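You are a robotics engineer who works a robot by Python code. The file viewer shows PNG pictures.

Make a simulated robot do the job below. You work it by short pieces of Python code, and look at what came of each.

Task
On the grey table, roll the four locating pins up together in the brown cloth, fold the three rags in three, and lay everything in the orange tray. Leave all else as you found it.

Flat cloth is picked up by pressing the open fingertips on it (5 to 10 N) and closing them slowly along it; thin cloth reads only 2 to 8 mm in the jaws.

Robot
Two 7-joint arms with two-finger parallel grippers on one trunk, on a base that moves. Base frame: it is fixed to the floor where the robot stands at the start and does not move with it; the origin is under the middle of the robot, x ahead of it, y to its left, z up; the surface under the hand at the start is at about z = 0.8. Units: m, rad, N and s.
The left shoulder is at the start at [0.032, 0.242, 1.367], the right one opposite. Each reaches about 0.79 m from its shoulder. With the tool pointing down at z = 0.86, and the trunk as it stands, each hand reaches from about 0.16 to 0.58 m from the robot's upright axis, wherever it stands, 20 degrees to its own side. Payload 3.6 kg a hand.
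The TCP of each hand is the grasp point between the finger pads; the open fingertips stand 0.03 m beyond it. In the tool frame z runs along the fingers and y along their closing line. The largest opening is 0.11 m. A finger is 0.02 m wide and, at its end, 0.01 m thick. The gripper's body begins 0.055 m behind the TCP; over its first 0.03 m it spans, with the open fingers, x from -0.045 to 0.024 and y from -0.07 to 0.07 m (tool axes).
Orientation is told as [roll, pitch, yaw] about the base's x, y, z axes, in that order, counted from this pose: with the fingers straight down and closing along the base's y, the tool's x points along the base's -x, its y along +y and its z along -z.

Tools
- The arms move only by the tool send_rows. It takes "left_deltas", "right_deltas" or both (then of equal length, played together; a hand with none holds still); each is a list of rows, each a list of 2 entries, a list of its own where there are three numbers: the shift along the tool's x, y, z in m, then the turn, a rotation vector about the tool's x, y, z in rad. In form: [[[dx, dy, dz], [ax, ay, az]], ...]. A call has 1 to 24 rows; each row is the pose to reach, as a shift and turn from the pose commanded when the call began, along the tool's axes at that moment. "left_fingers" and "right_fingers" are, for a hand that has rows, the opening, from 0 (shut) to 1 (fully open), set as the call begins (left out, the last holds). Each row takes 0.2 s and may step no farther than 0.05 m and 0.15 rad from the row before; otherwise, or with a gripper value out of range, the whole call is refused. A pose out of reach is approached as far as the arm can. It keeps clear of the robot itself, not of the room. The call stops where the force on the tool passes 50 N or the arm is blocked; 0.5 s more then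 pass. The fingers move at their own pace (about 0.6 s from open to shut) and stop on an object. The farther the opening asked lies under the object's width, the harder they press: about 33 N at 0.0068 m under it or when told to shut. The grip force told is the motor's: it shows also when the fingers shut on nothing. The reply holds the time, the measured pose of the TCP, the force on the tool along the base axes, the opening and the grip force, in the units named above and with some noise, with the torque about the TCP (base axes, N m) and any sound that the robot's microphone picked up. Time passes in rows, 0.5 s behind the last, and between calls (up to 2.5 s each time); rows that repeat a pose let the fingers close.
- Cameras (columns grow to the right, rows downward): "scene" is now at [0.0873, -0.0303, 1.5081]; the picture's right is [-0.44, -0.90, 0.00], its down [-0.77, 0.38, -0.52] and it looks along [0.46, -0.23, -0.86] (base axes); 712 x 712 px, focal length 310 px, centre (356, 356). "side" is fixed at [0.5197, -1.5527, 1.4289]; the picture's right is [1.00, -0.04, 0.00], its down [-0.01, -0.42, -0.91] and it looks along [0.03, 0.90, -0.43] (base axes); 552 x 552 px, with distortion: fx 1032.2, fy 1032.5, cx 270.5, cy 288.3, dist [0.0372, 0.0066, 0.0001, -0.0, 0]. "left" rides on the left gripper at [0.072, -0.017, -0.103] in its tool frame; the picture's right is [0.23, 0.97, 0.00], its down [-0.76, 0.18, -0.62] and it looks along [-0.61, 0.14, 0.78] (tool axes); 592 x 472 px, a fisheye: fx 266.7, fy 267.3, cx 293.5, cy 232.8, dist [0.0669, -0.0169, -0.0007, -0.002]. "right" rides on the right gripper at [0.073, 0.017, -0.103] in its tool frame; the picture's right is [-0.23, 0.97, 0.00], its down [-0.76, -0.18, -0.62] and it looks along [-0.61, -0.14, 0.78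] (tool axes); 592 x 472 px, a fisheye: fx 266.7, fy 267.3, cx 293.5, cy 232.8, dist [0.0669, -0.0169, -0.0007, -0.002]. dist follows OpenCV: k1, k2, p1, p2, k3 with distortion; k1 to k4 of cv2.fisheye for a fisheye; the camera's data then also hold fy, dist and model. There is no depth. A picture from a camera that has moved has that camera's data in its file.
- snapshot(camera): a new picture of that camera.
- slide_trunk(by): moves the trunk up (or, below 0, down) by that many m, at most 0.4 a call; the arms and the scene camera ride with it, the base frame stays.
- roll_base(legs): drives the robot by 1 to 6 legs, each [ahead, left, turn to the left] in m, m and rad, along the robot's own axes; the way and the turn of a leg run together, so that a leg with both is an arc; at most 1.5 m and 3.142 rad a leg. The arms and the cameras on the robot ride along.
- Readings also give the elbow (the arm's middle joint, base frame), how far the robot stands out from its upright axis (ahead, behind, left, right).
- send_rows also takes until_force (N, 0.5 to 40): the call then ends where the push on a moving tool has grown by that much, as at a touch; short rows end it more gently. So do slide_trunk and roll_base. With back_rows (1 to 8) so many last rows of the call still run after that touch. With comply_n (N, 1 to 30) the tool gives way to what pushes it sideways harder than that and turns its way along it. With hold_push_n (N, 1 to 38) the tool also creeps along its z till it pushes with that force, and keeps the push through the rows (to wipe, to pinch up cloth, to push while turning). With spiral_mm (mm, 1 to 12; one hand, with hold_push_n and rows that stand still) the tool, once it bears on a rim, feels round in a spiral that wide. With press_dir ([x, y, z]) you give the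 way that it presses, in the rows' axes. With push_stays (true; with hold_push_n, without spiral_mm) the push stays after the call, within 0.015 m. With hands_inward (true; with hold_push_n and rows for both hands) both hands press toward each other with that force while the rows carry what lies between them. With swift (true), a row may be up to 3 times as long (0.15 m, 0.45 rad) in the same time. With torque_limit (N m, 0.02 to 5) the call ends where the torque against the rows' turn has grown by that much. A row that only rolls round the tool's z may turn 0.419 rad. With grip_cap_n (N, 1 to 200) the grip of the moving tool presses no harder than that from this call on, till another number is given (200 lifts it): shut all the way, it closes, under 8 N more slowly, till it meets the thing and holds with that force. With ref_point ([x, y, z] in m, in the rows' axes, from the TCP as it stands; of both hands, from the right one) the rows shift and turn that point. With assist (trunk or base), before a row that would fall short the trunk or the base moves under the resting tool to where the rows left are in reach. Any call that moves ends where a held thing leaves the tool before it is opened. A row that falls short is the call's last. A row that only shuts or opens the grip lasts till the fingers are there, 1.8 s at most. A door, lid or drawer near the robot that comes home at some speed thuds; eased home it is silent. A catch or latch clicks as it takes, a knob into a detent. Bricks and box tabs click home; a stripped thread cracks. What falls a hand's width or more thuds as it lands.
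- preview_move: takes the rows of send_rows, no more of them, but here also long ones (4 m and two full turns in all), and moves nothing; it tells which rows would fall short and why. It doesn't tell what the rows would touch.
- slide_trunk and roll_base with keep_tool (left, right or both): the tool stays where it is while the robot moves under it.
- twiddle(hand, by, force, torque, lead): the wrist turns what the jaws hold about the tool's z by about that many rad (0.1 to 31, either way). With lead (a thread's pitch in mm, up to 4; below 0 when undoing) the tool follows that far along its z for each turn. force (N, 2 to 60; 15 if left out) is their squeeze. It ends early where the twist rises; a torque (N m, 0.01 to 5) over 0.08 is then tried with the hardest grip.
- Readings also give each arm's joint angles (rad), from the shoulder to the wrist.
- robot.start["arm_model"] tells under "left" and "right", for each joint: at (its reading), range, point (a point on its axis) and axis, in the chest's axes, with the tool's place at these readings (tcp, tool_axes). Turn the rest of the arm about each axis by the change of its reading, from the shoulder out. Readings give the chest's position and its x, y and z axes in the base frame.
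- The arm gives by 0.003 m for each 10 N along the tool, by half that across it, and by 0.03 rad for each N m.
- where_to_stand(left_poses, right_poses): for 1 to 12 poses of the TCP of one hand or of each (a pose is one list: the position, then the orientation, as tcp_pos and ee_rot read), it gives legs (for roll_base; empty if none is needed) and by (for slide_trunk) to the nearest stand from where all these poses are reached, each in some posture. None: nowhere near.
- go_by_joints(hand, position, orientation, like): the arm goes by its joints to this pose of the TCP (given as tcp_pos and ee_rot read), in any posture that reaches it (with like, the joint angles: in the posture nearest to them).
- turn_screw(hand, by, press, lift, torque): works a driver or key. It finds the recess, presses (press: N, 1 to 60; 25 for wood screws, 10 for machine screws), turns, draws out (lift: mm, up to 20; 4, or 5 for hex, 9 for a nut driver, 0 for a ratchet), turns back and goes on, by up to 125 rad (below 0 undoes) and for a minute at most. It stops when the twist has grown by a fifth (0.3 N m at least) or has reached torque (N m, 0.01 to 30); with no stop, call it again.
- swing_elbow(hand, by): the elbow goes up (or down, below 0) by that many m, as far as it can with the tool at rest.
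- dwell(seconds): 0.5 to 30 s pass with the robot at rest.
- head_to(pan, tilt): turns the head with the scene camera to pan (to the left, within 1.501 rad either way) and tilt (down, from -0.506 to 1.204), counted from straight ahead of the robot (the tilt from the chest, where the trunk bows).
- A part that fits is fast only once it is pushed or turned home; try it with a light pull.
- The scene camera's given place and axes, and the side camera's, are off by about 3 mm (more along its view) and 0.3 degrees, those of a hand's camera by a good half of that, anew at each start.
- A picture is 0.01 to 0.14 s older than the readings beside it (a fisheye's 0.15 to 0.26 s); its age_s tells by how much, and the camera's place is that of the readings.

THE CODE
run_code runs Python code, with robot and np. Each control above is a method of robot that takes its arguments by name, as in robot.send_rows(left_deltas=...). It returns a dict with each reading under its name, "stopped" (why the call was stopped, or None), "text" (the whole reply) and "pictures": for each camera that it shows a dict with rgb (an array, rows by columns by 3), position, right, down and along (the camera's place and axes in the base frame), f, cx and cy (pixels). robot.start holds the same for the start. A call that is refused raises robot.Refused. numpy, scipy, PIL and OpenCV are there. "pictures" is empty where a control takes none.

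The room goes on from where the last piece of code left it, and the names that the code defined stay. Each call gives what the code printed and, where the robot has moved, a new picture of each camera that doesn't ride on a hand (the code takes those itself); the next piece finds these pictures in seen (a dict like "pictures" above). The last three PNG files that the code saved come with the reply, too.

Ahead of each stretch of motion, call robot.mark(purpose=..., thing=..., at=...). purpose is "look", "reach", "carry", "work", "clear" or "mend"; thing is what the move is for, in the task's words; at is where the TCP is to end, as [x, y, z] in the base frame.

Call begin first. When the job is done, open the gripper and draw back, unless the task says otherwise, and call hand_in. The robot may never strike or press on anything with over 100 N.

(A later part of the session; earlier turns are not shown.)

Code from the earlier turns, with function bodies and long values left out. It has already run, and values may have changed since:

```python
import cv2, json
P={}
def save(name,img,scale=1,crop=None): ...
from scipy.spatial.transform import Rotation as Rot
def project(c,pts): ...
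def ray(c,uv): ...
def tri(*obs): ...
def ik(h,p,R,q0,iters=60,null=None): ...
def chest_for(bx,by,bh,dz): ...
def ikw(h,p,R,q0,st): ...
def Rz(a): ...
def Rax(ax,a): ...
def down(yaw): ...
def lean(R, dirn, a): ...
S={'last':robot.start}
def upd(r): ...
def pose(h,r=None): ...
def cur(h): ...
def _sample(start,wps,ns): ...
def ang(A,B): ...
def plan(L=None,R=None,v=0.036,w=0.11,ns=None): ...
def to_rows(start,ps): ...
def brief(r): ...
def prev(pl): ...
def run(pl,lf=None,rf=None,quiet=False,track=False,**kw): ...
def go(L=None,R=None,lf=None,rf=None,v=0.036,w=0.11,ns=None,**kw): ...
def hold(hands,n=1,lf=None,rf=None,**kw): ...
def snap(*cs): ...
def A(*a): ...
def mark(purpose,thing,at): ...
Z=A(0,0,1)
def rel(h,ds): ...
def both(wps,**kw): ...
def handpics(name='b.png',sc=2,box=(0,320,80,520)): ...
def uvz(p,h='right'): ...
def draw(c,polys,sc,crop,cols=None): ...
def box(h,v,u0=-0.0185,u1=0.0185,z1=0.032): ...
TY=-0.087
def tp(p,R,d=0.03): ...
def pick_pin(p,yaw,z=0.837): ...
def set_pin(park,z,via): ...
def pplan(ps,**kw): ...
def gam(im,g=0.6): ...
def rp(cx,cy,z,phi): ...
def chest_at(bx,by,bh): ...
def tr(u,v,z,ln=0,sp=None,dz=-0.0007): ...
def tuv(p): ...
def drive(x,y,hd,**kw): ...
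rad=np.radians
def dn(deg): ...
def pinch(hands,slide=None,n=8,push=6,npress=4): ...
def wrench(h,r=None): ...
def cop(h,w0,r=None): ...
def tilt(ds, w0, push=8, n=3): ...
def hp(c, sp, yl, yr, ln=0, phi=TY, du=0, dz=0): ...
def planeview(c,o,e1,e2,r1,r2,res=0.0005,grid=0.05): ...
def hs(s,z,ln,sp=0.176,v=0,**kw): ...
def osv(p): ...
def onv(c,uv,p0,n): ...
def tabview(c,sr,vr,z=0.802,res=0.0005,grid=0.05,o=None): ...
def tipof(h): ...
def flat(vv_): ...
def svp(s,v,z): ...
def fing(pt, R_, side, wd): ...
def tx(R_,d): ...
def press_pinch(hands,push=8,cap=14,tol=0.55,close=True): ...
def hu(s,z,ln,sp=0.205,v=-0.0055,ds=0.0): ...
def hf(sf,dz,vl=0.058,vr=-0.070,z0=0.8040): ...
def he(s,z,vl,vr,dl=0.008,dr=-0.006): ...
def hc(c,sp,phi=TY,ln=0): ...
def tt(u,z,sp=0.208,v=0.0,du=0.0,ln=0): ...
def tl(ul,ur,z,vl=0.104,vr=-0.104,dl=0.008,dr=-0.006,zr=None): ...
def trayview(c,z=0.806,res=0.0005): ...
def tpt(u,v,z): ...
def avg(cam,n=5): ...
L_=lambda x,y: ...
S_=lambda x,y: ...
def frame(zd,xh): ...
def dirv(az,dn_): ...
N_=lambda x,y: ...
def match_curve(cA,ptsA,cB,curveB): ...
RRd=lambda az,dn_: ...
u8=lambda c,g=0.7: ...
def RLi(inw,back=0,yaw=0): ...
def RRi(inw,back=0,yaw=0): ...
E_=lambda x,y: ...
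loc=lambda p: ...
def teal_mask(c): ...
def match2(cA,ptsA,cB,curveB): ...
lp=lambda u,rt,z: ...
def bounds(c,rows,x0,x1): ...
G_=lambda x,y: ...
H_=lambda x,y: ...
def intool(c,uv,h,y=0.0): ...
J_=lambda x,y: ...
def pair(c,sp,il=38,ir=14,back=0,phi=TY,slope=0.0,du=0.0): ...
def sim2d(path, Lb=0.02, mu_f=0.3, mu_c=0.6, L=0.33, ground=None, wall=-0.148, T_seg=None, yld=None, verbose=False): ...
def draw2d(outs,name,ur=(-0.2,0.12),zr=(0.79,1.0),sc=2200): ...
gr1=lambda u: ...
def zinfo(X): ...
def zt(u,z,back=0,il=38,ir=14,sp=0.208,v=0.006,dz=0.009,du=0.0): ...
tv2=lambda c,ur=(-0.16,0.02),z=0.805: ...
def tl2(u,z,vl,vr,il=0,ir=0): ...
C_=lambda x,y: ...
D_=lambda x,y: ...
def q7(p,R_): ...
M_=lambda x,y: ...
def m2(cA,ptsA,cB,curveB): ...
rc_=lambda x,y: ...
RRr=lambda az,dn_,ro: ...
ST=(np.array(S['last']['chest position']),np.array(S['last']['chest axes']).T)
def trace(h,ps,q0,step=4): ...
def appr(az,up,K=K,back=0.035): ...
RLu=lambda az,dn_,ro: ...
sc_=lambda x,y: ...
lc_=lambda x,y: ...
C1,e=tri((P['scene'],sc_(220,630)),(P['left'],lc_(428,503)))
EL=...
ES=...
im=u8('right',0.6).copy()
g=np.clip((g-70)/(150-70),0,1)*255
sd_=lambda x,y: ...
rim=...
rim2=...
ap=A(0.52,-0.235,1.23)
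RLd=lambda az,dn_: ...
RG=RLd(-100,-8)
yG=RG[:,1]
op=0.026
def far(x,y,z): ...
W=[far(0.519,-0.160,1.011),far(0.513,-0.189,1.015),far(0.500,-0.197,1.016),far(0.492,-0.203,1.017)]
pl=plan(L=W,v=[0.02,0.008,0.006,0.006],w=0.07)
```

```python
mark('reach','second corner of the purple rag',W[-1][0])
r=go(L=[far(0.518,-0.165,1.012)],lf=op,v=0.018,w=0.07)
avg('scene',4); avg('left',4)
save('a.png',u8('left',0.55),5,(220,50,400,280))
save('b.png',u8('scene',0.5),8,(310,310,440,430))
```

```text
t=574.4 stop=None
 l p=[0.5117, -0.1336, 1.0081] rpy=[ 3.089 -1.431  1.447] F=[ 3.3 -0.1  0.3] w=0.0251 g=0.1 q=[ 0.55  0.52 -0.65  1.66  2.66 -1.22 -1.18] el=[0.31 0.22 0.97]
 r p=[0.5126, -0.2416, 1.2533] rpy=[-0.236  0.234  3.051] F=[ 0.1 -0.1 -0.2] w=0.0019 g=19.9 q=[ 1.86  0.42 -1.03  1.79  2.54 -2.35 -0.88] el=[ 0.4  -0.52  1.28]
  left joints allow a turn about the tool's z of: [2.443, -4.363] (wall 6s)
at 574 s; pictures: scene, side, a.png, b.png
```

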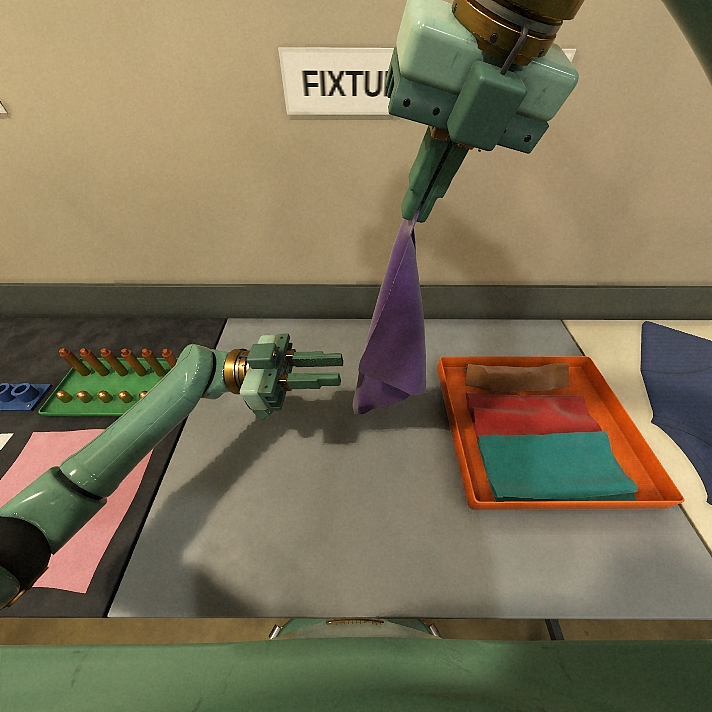

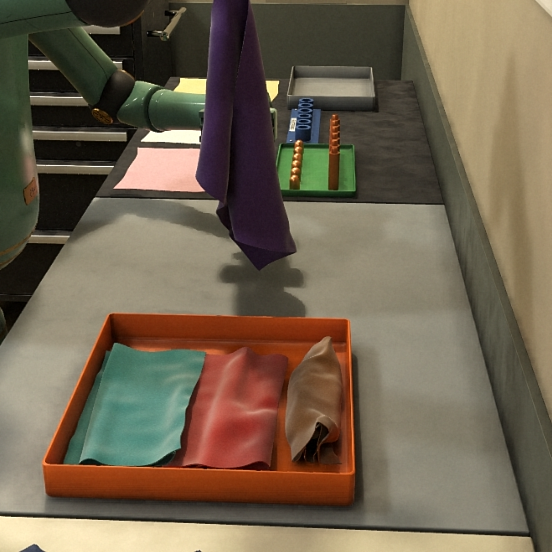

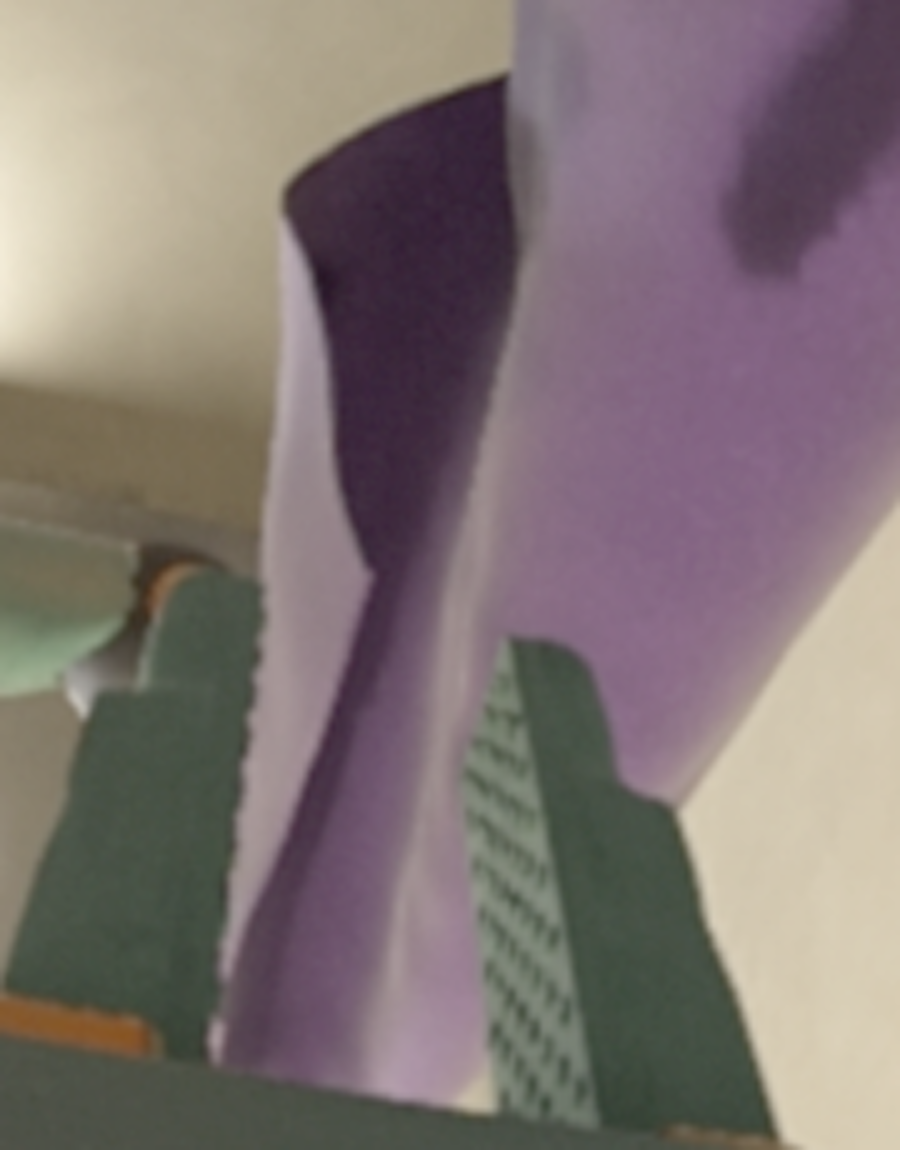

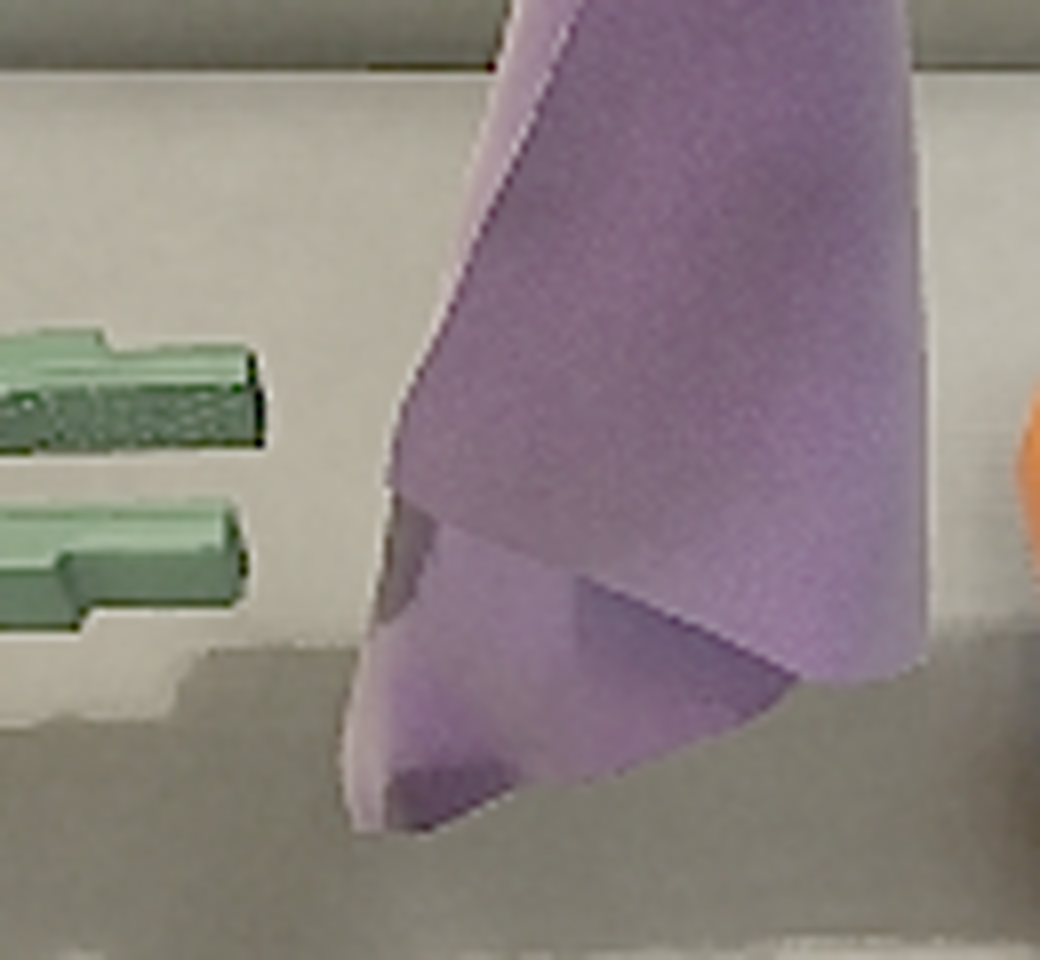

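```python
sc_=lambda x,y:(310+x/8,310+y/8); lc_=lambda x,y:(220+x/5,50+y/5)
p,R_=pose('left'); tip=p+0.03*R_[:,2]; print('tip',tip)
C1,e=tri((P['scene'],sc_(388,487)),(P['left'],lc_(377,572))); print(C1,e,R_.T@(C1-tip))
for sy in (-1,1):
    for sx in (-1,1):
        q=tip+R_@A(sx*0.009,sy*0.0125,0); uv=project(P['scene'],q[None])[0]; uv2=project(P['left'],q[None])[0]; print(sx,sy,np.round((uv-np.array([310,310]))*8),np.round((uv2-np.array([220,50]))*5))
o_,d_=ray(P['left'],lc_(377,572)); ol=R_.T@(o_-tip); dl=R_.T@d_
for z_ in (0.018,0.022,0.026): print(np.round(ol+dl*(z_-ol[2])/dl[2],4))
o_,d_=ray(P['left'],lc_(450,600)); ol=R_.T@(o_-tip); dl=R_.T@d_
for z_ in (0.026,0.032): print('lobe',np.round(ol+dl*(z_-ol[2])/dl[2],4))
```

```text
tip [ 0.506 -0.163  1.012]
[ 0.504 -0.184  1.011] [0.0016, 0.0016] [0.004 0.002 0.021]
-1 -1 [260. 514.] [241. 733.]
1 -1 [277. 575.] [270. 595.]
-1 1 [276. 406.] [449. 774.]
1 1 [292. 468.] [490. 642.]
[0.007 0.    0.018]
[0.005 0.001 0.022]
[0.003 0.001 0.026]
lobe [0.001 0.011 0.026]
lobe [-0.001  0.012  0.032]
at 574 s; pictures: none, as the robot has not moved
```

```python
p,R_=cur('left')
W=[(p+R_@A(-0.002,-0.002,0.030),R_),(p+R_@A(-0.003,-0.009,0.041),R_),(p+R_@A(-0.003,-0.013,0.049),R_)]
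mark('reach','second corner of the purple rag',W[-1][0])
r=go(L=W,lf=0.018,v=[0.009,0.007,0.005])
avg('scene',3); avg('left',4)
save('a.png',u8('left',0.55),5,(220,50,400,280))
save('b.png',u8('scene',0.5),8,(310,310,440,430))
```

```text
t=576.3 stop=None
 l p=[0.49, -0.1787, 1.0181] rpy=[ 3.096 -1.431  1.44 ] F=[3.3 0.  0.3] w=0.0179 g=0.0 q=[ 0.52  0.42 -0.65  1.74  2.48 -1.13 -1.1 ] el=[0.31 0.19 0.95]
 r p=[0.5125, -0.2416, 1.2534] rpy=[-0.236  0.236  3.051] F=[ 0.  -0.1 -0.2] w=0.0019 g=20.0 q=[ 1.86  0.42 -1.03  1.79  2.54 -2.35 -0.88] el=[ 0.4  -0.52  1.28]
  left joints allow a turn about the tool's z of: [2.269, -4.363] (wall 5s)
at 576 s; pictures: scene, side, a.png, b.png
```

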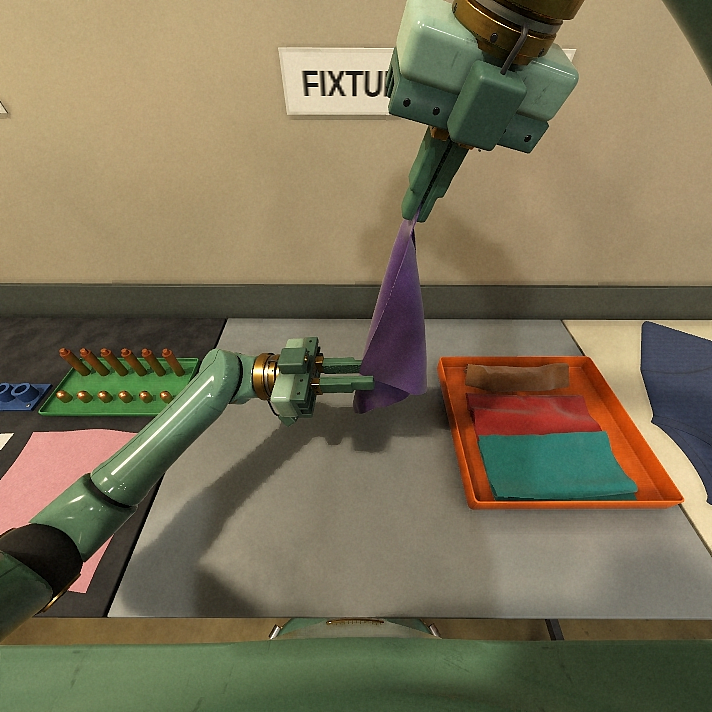

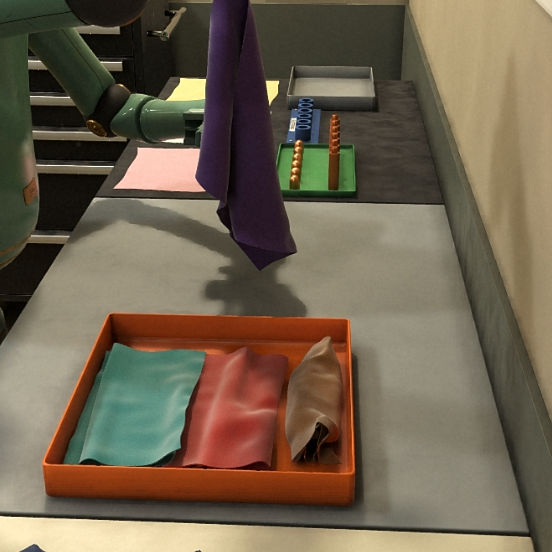

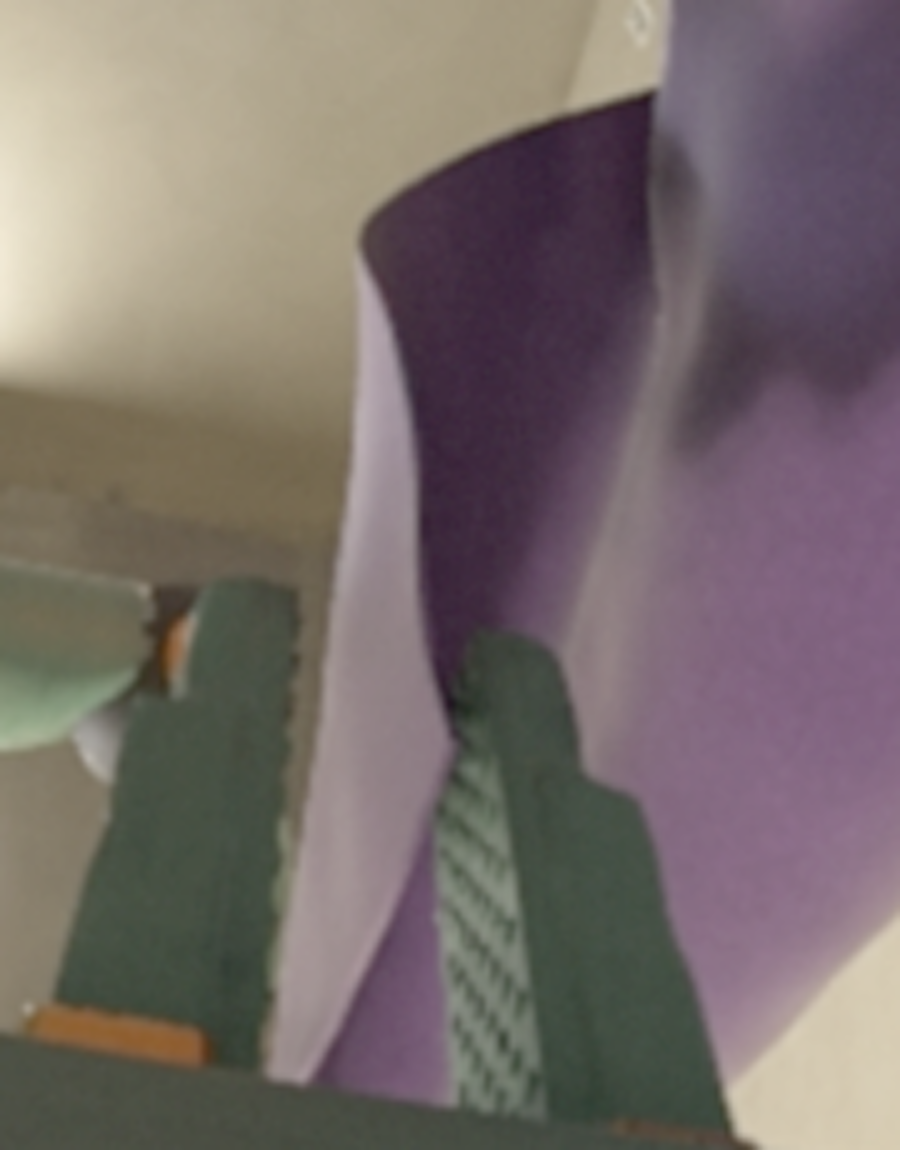

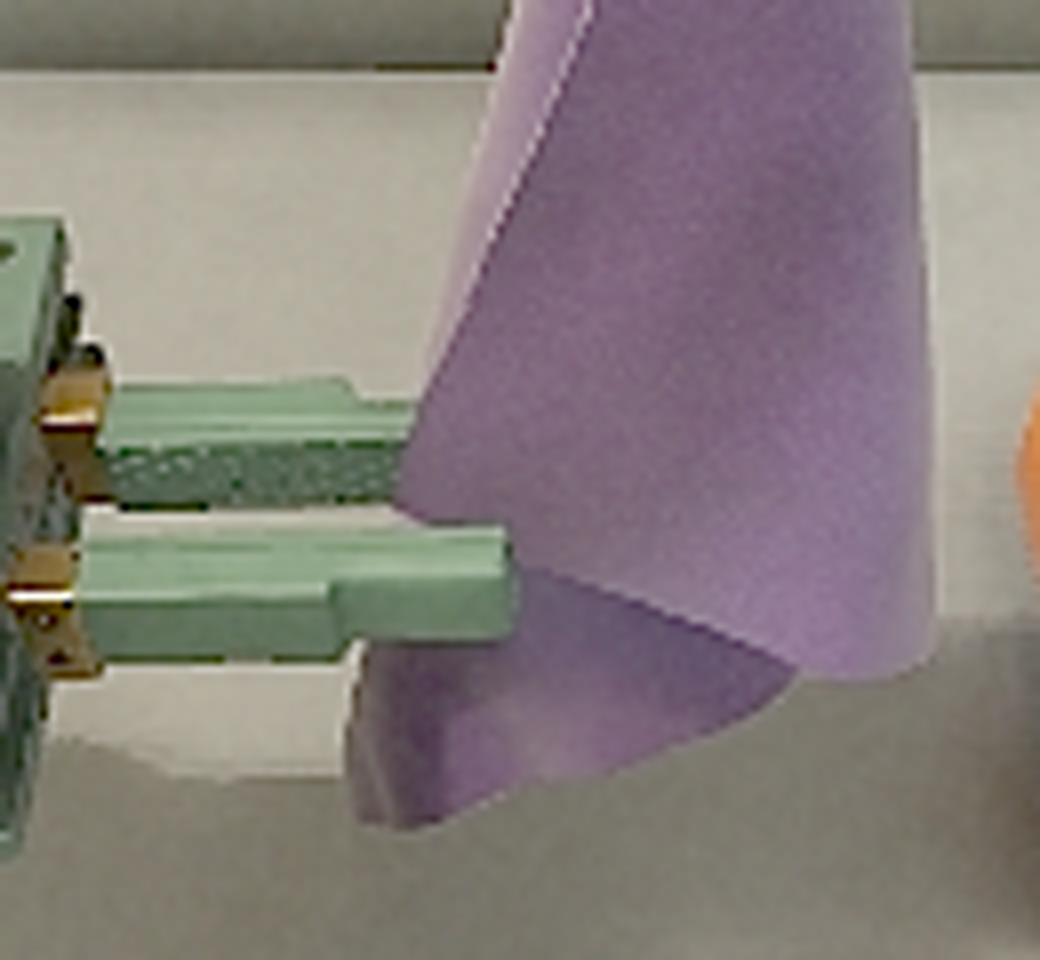

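```python
r=hold(['left'],1,lf=0,grip_cap_n=20)
avg('scene',3); avg('left',4)
save('a.png',u8('left',0.55),5,(220,50,400,280))
save('b.png',u8('scene',0.5),5,(300,190,470,430))
print(tipof('left'),tipof('right'),np.linalg.norm(tipof('left')-tipof('right')))
```

```text
t=577.3 stop=None
 l p=[0.4904, -0.1787, 1.0179] rpy=[ 3.105 -1.429  1.431] F=[3.3 0.  0.5] w=0.0020 g=21.4 q=[ 0.52  0.42 -0.65  1.74  2.48 -1.13 -1.1 ] el=[0.31 0.19 0.95]
 r p=[0.5125, -0.2416, 1.2534] rpy=[-0.236  0.236  3.051] F=[ 0.  -0.1 -0.3] w=0.0019 g=19.7 q=[ 1.86  0.42 -1.03  1.79  2.54 -2.35 -0.88] el=[ 0.4  -0.52  1.28]
  left joints allow a turn about the tool's z of: [2.269, -4.363] (wall 3s)
[ 0.484 -0.208  1.022] [ 0.52  -0.235  1.225] 0.2081436560862069
at 578 s; pictures: scene, side, a.png, b.png
```

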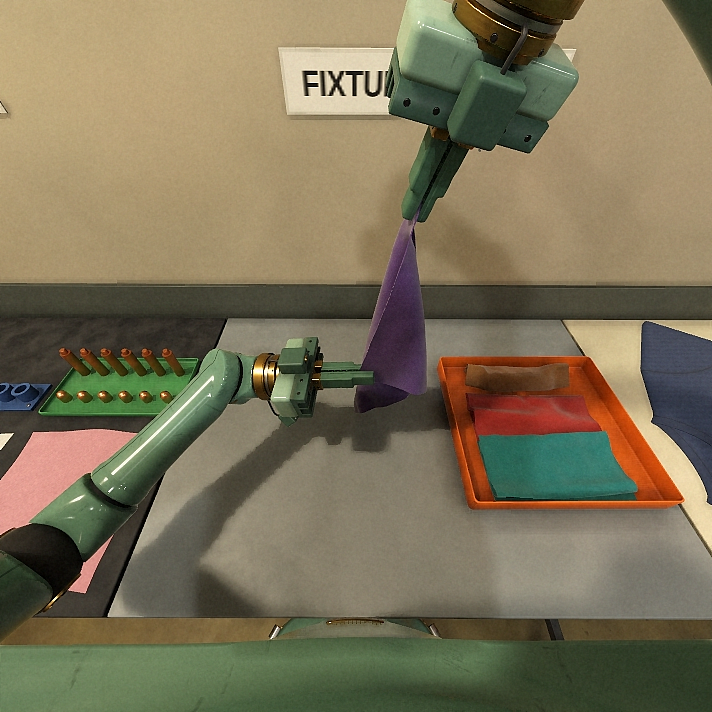

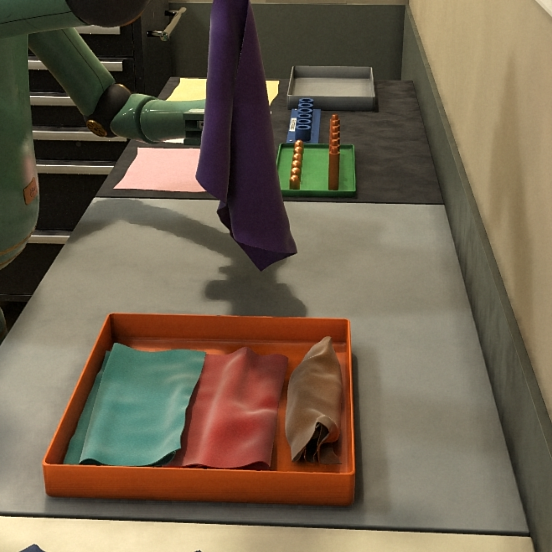

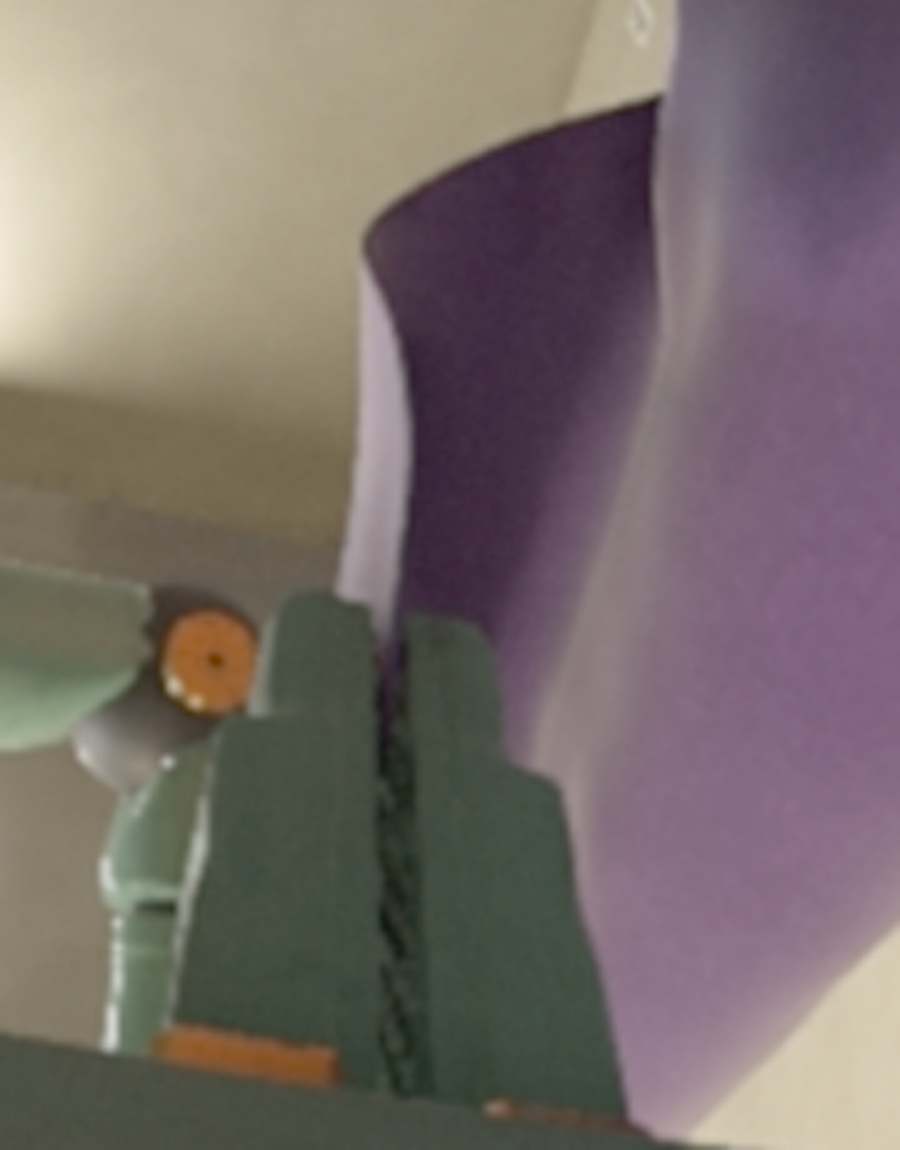

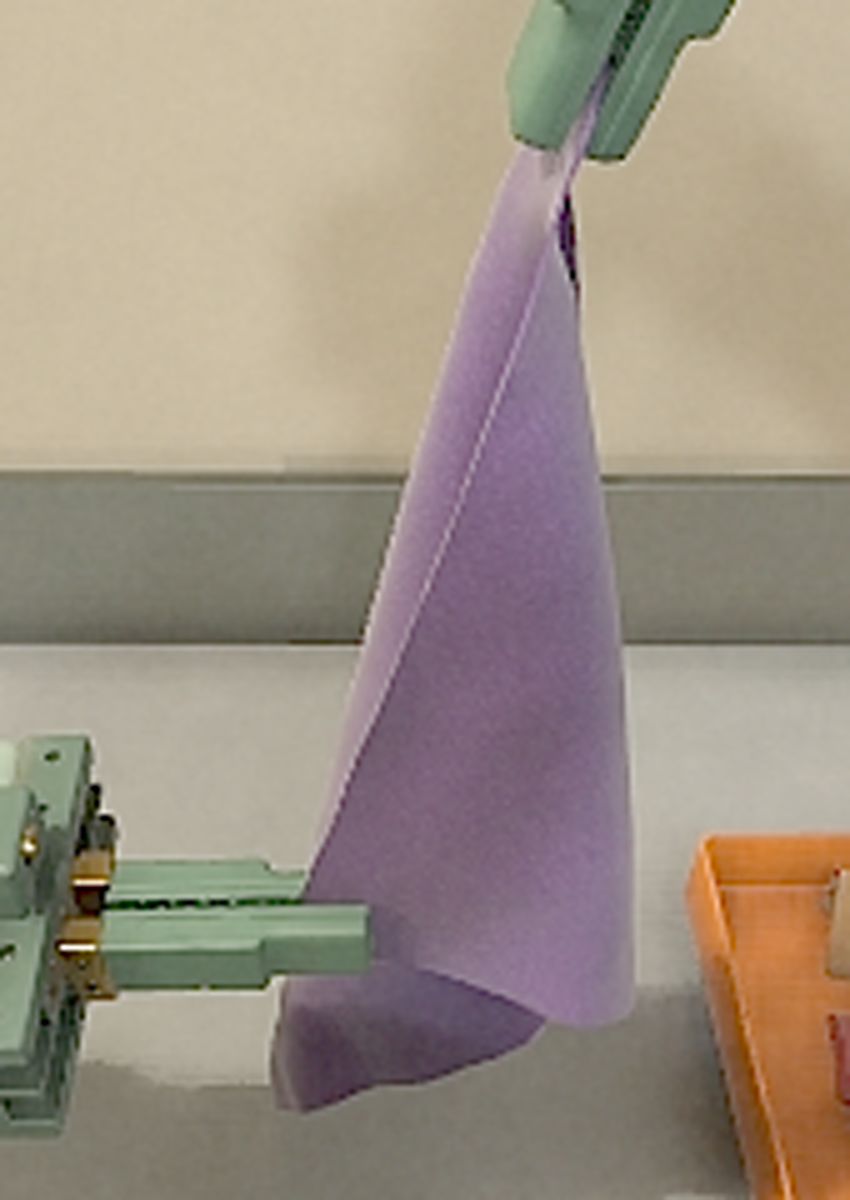

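```python
oL=A(0.009,0,-0.025); oR=A(0,0,-0.022)
def corner(h):
    p,R_=cur(h); return p+0.03*R_[:,2]+R_@(oL if h=='left' else oR)
def cpair(c,sp=0.238,il=20,ir=40,back=0,phi=TY,dz=0.0,du=0.0):
    u=A(np.cos(phi),np.sin(phi),0); v=A(-np.sin(phi),np.cos(phi),0); c=np.array(c,float); out=[]
    for sg,y,i,o in ((1,-90,il,oL),(-1,90,ir,oR)):
        R_=lean(lean(down(phi+rad(y)),sg*v,rad(i)),-u,rad(back))
        out.append(tp(c+sg*(sp/2*v+du/2*u+dz/2*Z)-R_@o,R_))
    return out
cl,cr=corner('left'),corner('right'); print(cl,cr,np.linalg.norm(cl-cr))
cen=A(0.555,-0.255,1.222); fin=cpair(cen,0.234,phi=0.061)
def slerpR(Ra,Rb,f): return Rot.from_rotvec(f*Rot.from_matrix(Rb@Ra.T).as_rotvec()).as_matrix()@Ra
e0=(cl-cr)/np.linalg.norm(cl-cr); e1=A(-np.sin(0.061),np.cos(0.061),0); om=np.arccos(e0@e1)
WL=[];WR=[]
for f in (0.2,0.4,0.6,0.8,1.0):
    e=(np.sin((1-f)*om)*e0+np.sin(f*om)*e1)/np.sin(om); sp=0.234 if f==1 else 0.230
    crf=cr+(cen-0.117*e1-cr)*f; clf=crf+sp*e
    Rl=slerpR(cur('left')[1],fin[0][1],f); Rr_=slerpR(cur('right')[1],fin[1][1],f)
    WL.append(tp(clf-Rl@oL,Rl)); WR.append(tp(crf-Rr_@oR,Rr_))
pl=plan(L=WL,R=WR,v=0.025,w=0.1); rr=prev(pl)
qR=trace('right',pl['right'],S['last']['right_joint angles'],50); qL=trace('left',pl['left'],S['last']['left_joint angles'],50)
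print(max(np.linalg.norm(a[0]+a[1]@(oL+A(0,0,0.03))-b[0]-b[1]@(oR+A(0,0,0.03))) for a,b in zip(pl['left'],pl['right'])))
# joint angles at the tray from a candidate stand
b0=np.array(S['last']['robot x, y, heading'])
def chest_at(b):
    Rb=Rz(b[2]-b0[2]); return (A(b[0],b[1],0)+Rb@(ST[0]-A(b0[0],b0[1],0)),Rb@ST[1])
ST=(np.array(S['last']['chest position']),np.array(S['last']['chest axes']).T)
for b in [(0.07,-0.36,-0.237),(0.05,-0.36,-0.237)]:
    st=chest_at(b); ql,qr=qL,qR; print(b)
    for u,z in [(0.08,1.19),(-0.14,0.99),(-0.05,1.04),(0.085,0.94),(-0.012,0.865),(0.18,0.99)]:
        a=cpair(tpt(u,0,z)); ql,el_,_=ikw('left',*a[0],ql,st); qr,er_,_=ikw('right',*a[1],qr,st); print(u,z,np.round(ql,2),round(el_,3),np.round(qr,2),round(er_,3))
```

```text
[ 0.488 -0.185  1.009] [ 0.515 -0.24   1.246] 0.24412917534090647
preview n=20: every row is in reach
0 [ 1.85  0.43 -1.04  1.78  2.54 -2.33 -0.87] 0.0 [ 0.4  -0.52  1.28]
19 [ 1.78  0.8  -1.19  1.44  2.84 -1.99 -0.25] 0.0 [ 0.34 -0.61  1.25]
0 [ 0.54  0.46 -0.67  1.78  2.44 -1.1  -1.05] 0.0 [0.31 0.2  0.96]
19 [ 1.96  0.43 -1.32  1.59  2.52 -1.92  0.46] 0.0 [0.45 0.17 1.3 ]
0.24070635468280283
(0.07, -0.36, -0.237)
0.08 1.19 [ 1.87  0.4  -1.31  1.45  2.44 -1.93  0.32] 0.0 [ 1.73  0.68 -1.19  1.22  2.77 -2.01 -0.37] 0.0
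-0.14 0.99 [ 1.52  0.49 -1.56  2.37  1.71 -1.57  0.94] 0.0 [ 1.05  1.36 -1.14  2.25  2.28 -1.26 -0.67] 0.0
-0.05 1.04 [ 1.62  0.55 -1.46  2.11  1.98 -1.58  0.61] 0.0 [ 1.23  1.1  -1.08  1.94  2.43 -1.55 -0.52] 0.0
0.085 0.94 [ 1.39  0.45 -1.41  1.53  1.86 -1.49  0.05] 0.0 [ 1.22  0.65 -1.12  1.2   2.33 -1.64 -0.84] 0.0
-0.012 0.865 [ 1.22  0.51 -1.52  1.83  1.54 -1.36  0.28] 0.0 [ 0.93  0.87 -1.1   1.57  2.17 -1.37 -0.91] 0.0
0.18 0.99 [ 1.53  0.26 -1.37  1.    2.06 -1.61 -0.24] 0.0 [ 1.48  0.23 -1.02  0.36  2.36 -1.94 -1.01] 0.009
(0.05, -0.36, -0.237)
0.08 1.19 [ 1.87  0.38 -1.3   1.35  2.44 -1.96  0.26] 0.0 [ 1.75  0.61 -1.2   1.09  2.77 -2.05 -0.4 ] 0.0
-0.14 0.99 [ 1.5   0.52 -1.54  2.32  1.74 -1.57  0.85] 0.0 [ 1.06  1.29 -1.12  2.18  2.29 -1.31 -0.65] 0.0
-0.05 1.04 [ 1.61  0.55 -1.44  2.04  2.   -1.59  0.54] 0.0 [ 1.26  1.04 -1.09  1.86  2.43 -1.58 -0.52] 0.0
0.085 0.94 [ 1.38  0.42 -1.38  1.44  1.88 -1.51 -0.01] 0.0 [ 1.25  0.58 -1.12  1.06  2.34 -1.68 -0.88] 0.0
-0.012 0.865 [ 1.22  0.5  -1.49  1.76  1.58 -1.36  0.2 ] 0.0 [ 0.97  0.81 -1.11  1.48  2.18 -1.41 -0.92] 0.0
0.18 0.99 [ 1.53  0.2  -1.34  0.83  2.07 -1.64 -0.33] 0.0 [ 1.48  0.2  -0.96  0.33  2.29 -1.95 -1.01] 0.028
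at 578 s; pictures: scene, side
```

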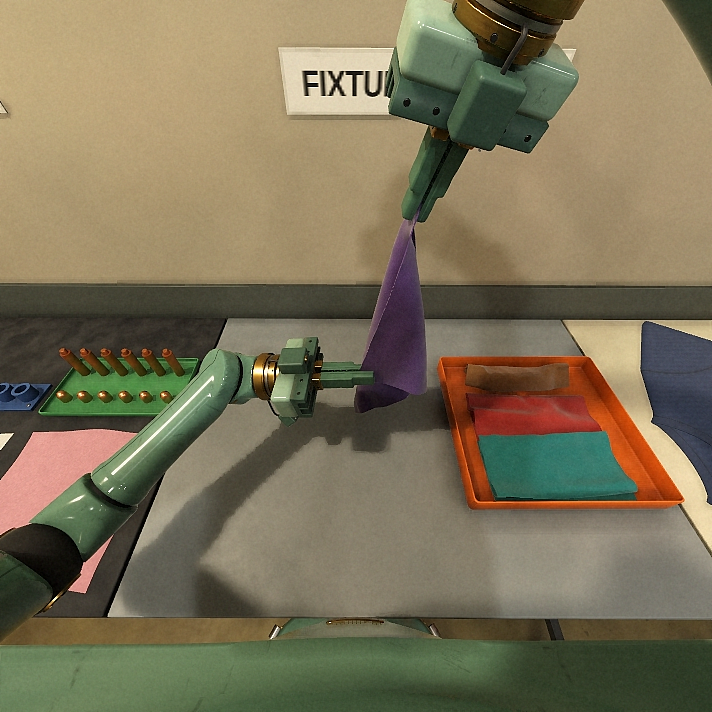

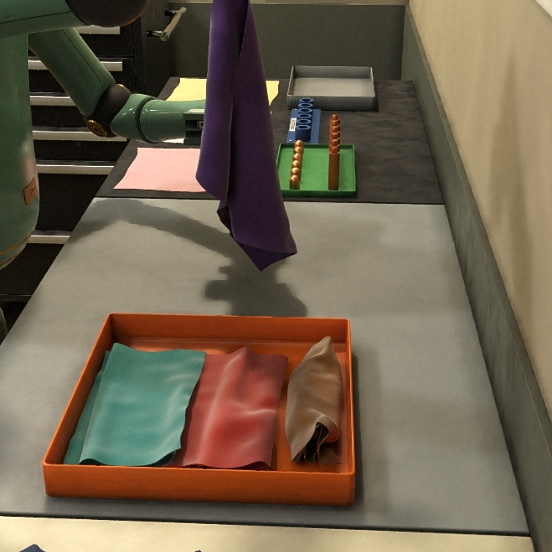

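```python
mark('work','purple rag',WL[-1][0])
r=run(pl)
avg('scene',5); avg('side',5)
avg('scene',3); avg('side',3); avg('left',3); avg('right',3)
save('a.png',np.hstack([u8('left',0.55)[0:280,160:420],u8('right',0.5)[0:280,160:420]]),2.5)
save('b.png',u8('scene',0.55),3,(250,130,600,480))
save('c.png',u8('side',0.45),3.5,(150,0,380,320))
```

```text
t=582.3 stop=None
 l p=[0.5489, -0.1448, 1.2299] rpy=[ 0.004 -0.351 -1.515] F=[1.  0.1 0.4] w=0.0020 g=21.6 q=[ 1.97  0.43 -1.32  1.6   2.52 -1.92  0.45] el=[0.45 0.17 1.3 ]
 r p=[0.5626, -0.3771, 1.2282] rpy=[-0.007 -0.694  1.635] F=[-0.3  0.1  0.2] w=0.0019 g=19.2 q=[ 1.79  0.81 -1.2   1.45  2.83 -1.98 -0.26] el=[ 0.33 -0.61  1.25]
  left joints allow a turn about the tool's z of: [4.189, -3.142] | right joints allow a turn about the tool's z of: [3.316, -3.316] (wall 26s)
at 584 s; pictures: scene, side, a.png, b.png, c.png
```

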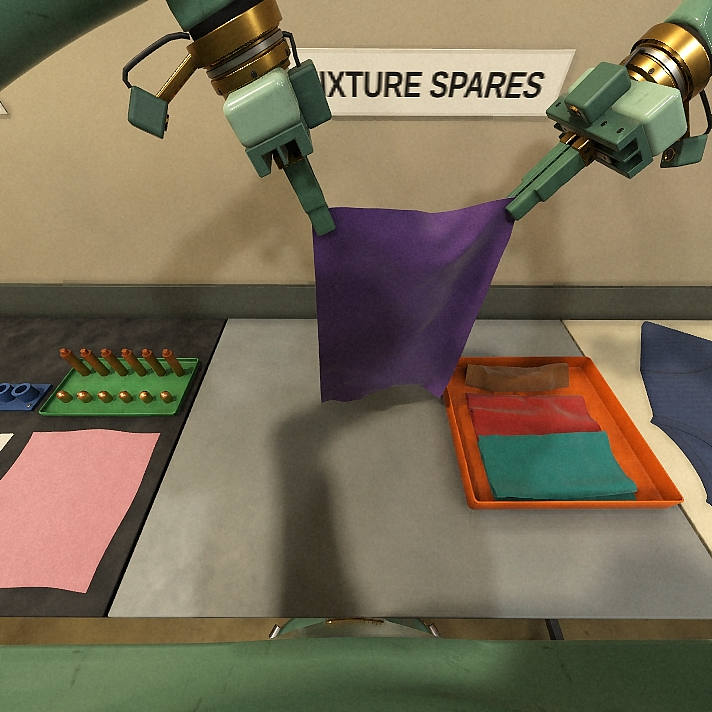

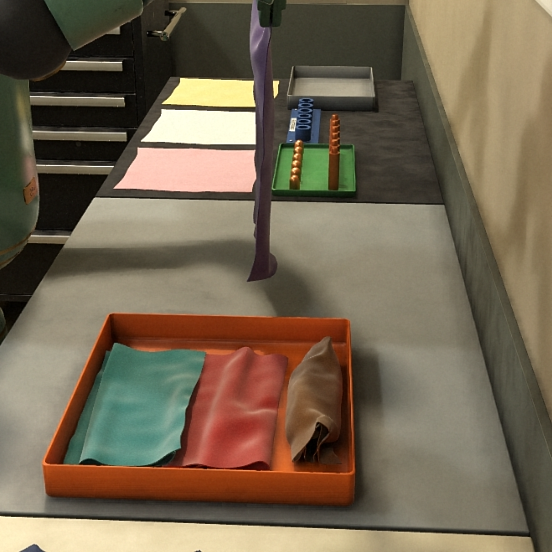

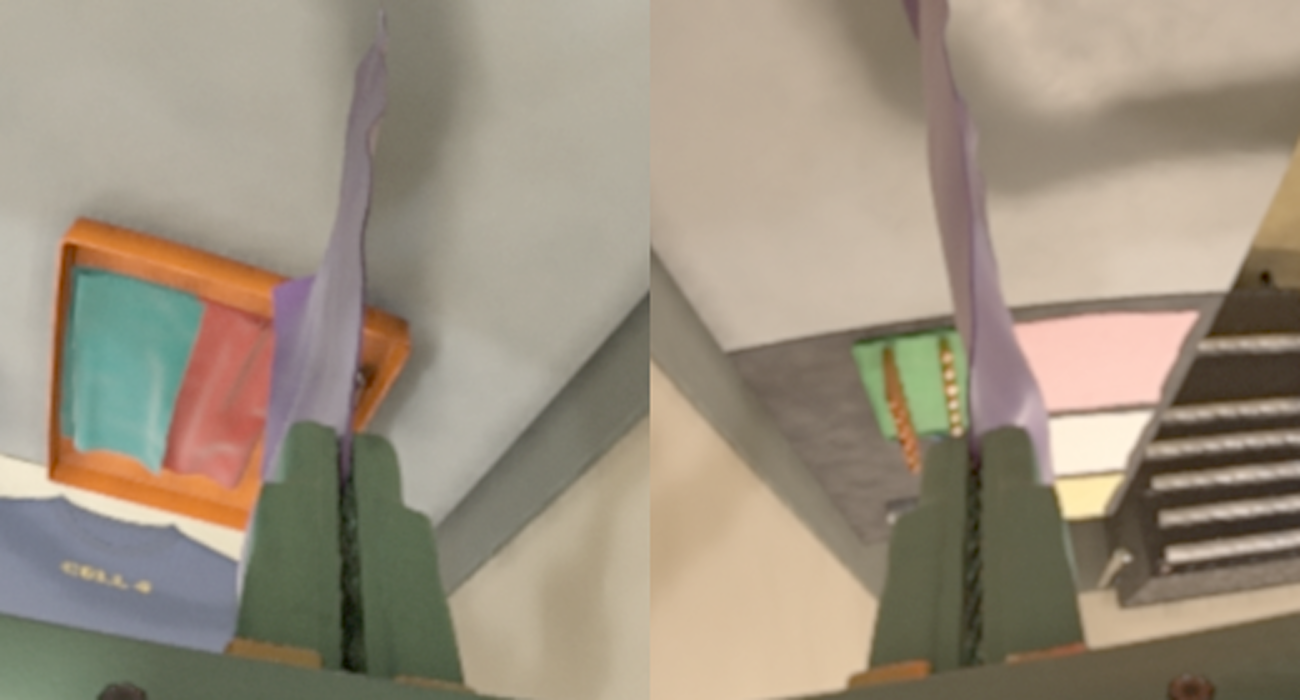

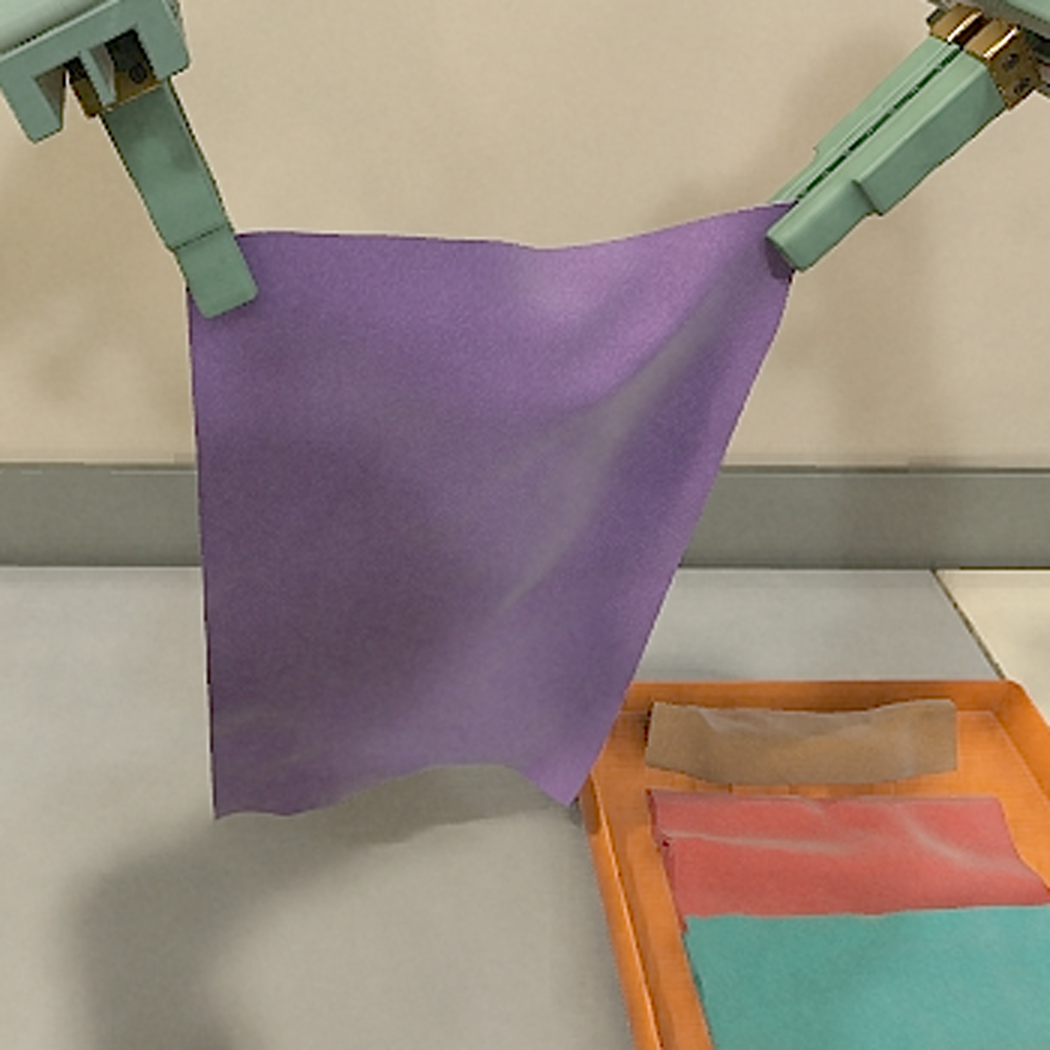

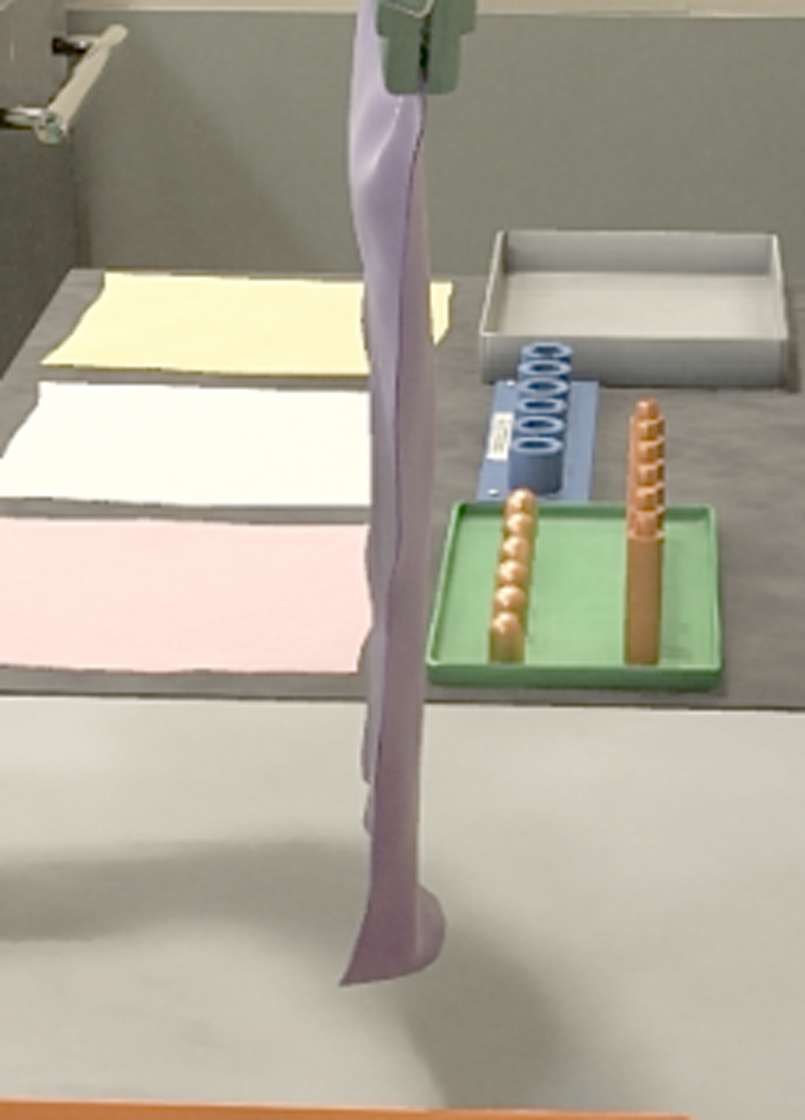

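```python
sc_=lambda x,y:(250+x/3,130+y/3); sd_=lambda x,y:(150+x/3.5,y/3.5)
print('BR',tri((P['scene'],sc_(571,806)),(P['side'],sd_(340,987))))
m2(P['scene'],[sc_(*p_) for p_ in [(545,788),(505,765),(450,765),(400,778),(340,800),(290,815),(250,812),(217,820)]],P['side'],[sd_(*p_) for p_ in [(340,987),(400,978),(440,955),(443,915),(420,885),(385,860),(366,825),(366,780)]])
e1=A(-np.sin(0.061),np.cos(0.061),0); n_=A(np.cos(0.061),np.sin(0.061),0)
def onrag(c,uv):
    o_,d_=ray(c,uv); t=((cen+A(0,0,0)-o_)@n_)/(d_@n_); q=o_+t*d_; return np.round([(q-cen)@e1,q[2]],4)
for nm,uv in [('topL',(237,235)),('topmid',(550,249)),('topR',(797,203)),('edgeL',(189,292)),('edgeR',(792,275)),('BL',(217,820)),('BR',(571,806)),('tipL',(232,308)),('tipR',(783,255))]: print(nm,onrag(P['scene'],sc_(*uv)))
for h in ('left','right'): print(h,(tipof(h)-cen)@e1,tipof(h)[2])
```

```text
BR (array([ 0.534, -0.344,  0.871]), [0.002, 0.002])
[ 0.553 -0.332  0.868] [0.0001, 0.0001]
[ 0.571 -0.309  0.872] [0.0, 0.0]
[ 0.543 -0.263  0.915] [0.0, 0.0]
[ 0.544 -0.233  0.905] [0.0, 0.0]
[ 0.545 -0.197  0.885] [0.0, 0.0]
[ 0.545 -0.166  0.871] [0.0, 0.0]
[ 0.547 -0.141  0.873] [0.0016, 0.0016]
[ 0.548 -0.12   0.865] [0.002, 0.002]
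topL [0.1  1.23]
topmid [-0.014  1.217]
topR [-0.106  1.228]
edgeL [0.118 1.211]
edgeR [-0.115  1.2  ]
BL [0.136 0.87 ]
BR [-0.104  0.831]
tipL [0.103 1.204]
tipR [-0.108  1.209]
left 0.09999226282978509 1.2015858657702834
right -0.10285867258689615 1.2051470222513825
at 584 s; pictures: none, as the robot has not moved
```

```python
print(S['last']['stands out'],S['last']['robot x, y, heading'],list(S.keys()))
for k,v in list(globals().items()):
    if isinstance(v,dict) and 'robot x, y, heading' in v: print(k,v['robot x, y, heading'],v.get('clock'),v.get('trunk travel left (down, up)'))
    elif isinstance(v,(tuple,list)) and len(v)==3 and k[0] in 'Bb':
        try: print(k,np.round(np.array(v,float),3))
        except Exception: pass
save('a.png',u8('side',0.6),4,(40,300,370,500))
save('b.png',u8('scene',0.6),4,(420,340,700,530))
save('c.png',u8('scene',0.6),3,(200,580,712,712))
```

```text
[0.57, 0.31, 0.42, 0.52] [0.0809, -0.1449, -0.089] ['last']
r [0.0809, -0.1449, -0.089] 582.3 [-0.33, 0.433]
b [ 0.05  -0.36  -0.237]
s [0.002, -0.0001, 0.002] 0.0 [-0.481, 0.282]
l [0.0292, -0.2052, -0.113] 287.5 [-0.331, 0.432]
BT [ 0.02  -0.35  -0.237]
at 584 s; pictures: a.png, b.png, c.png
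```

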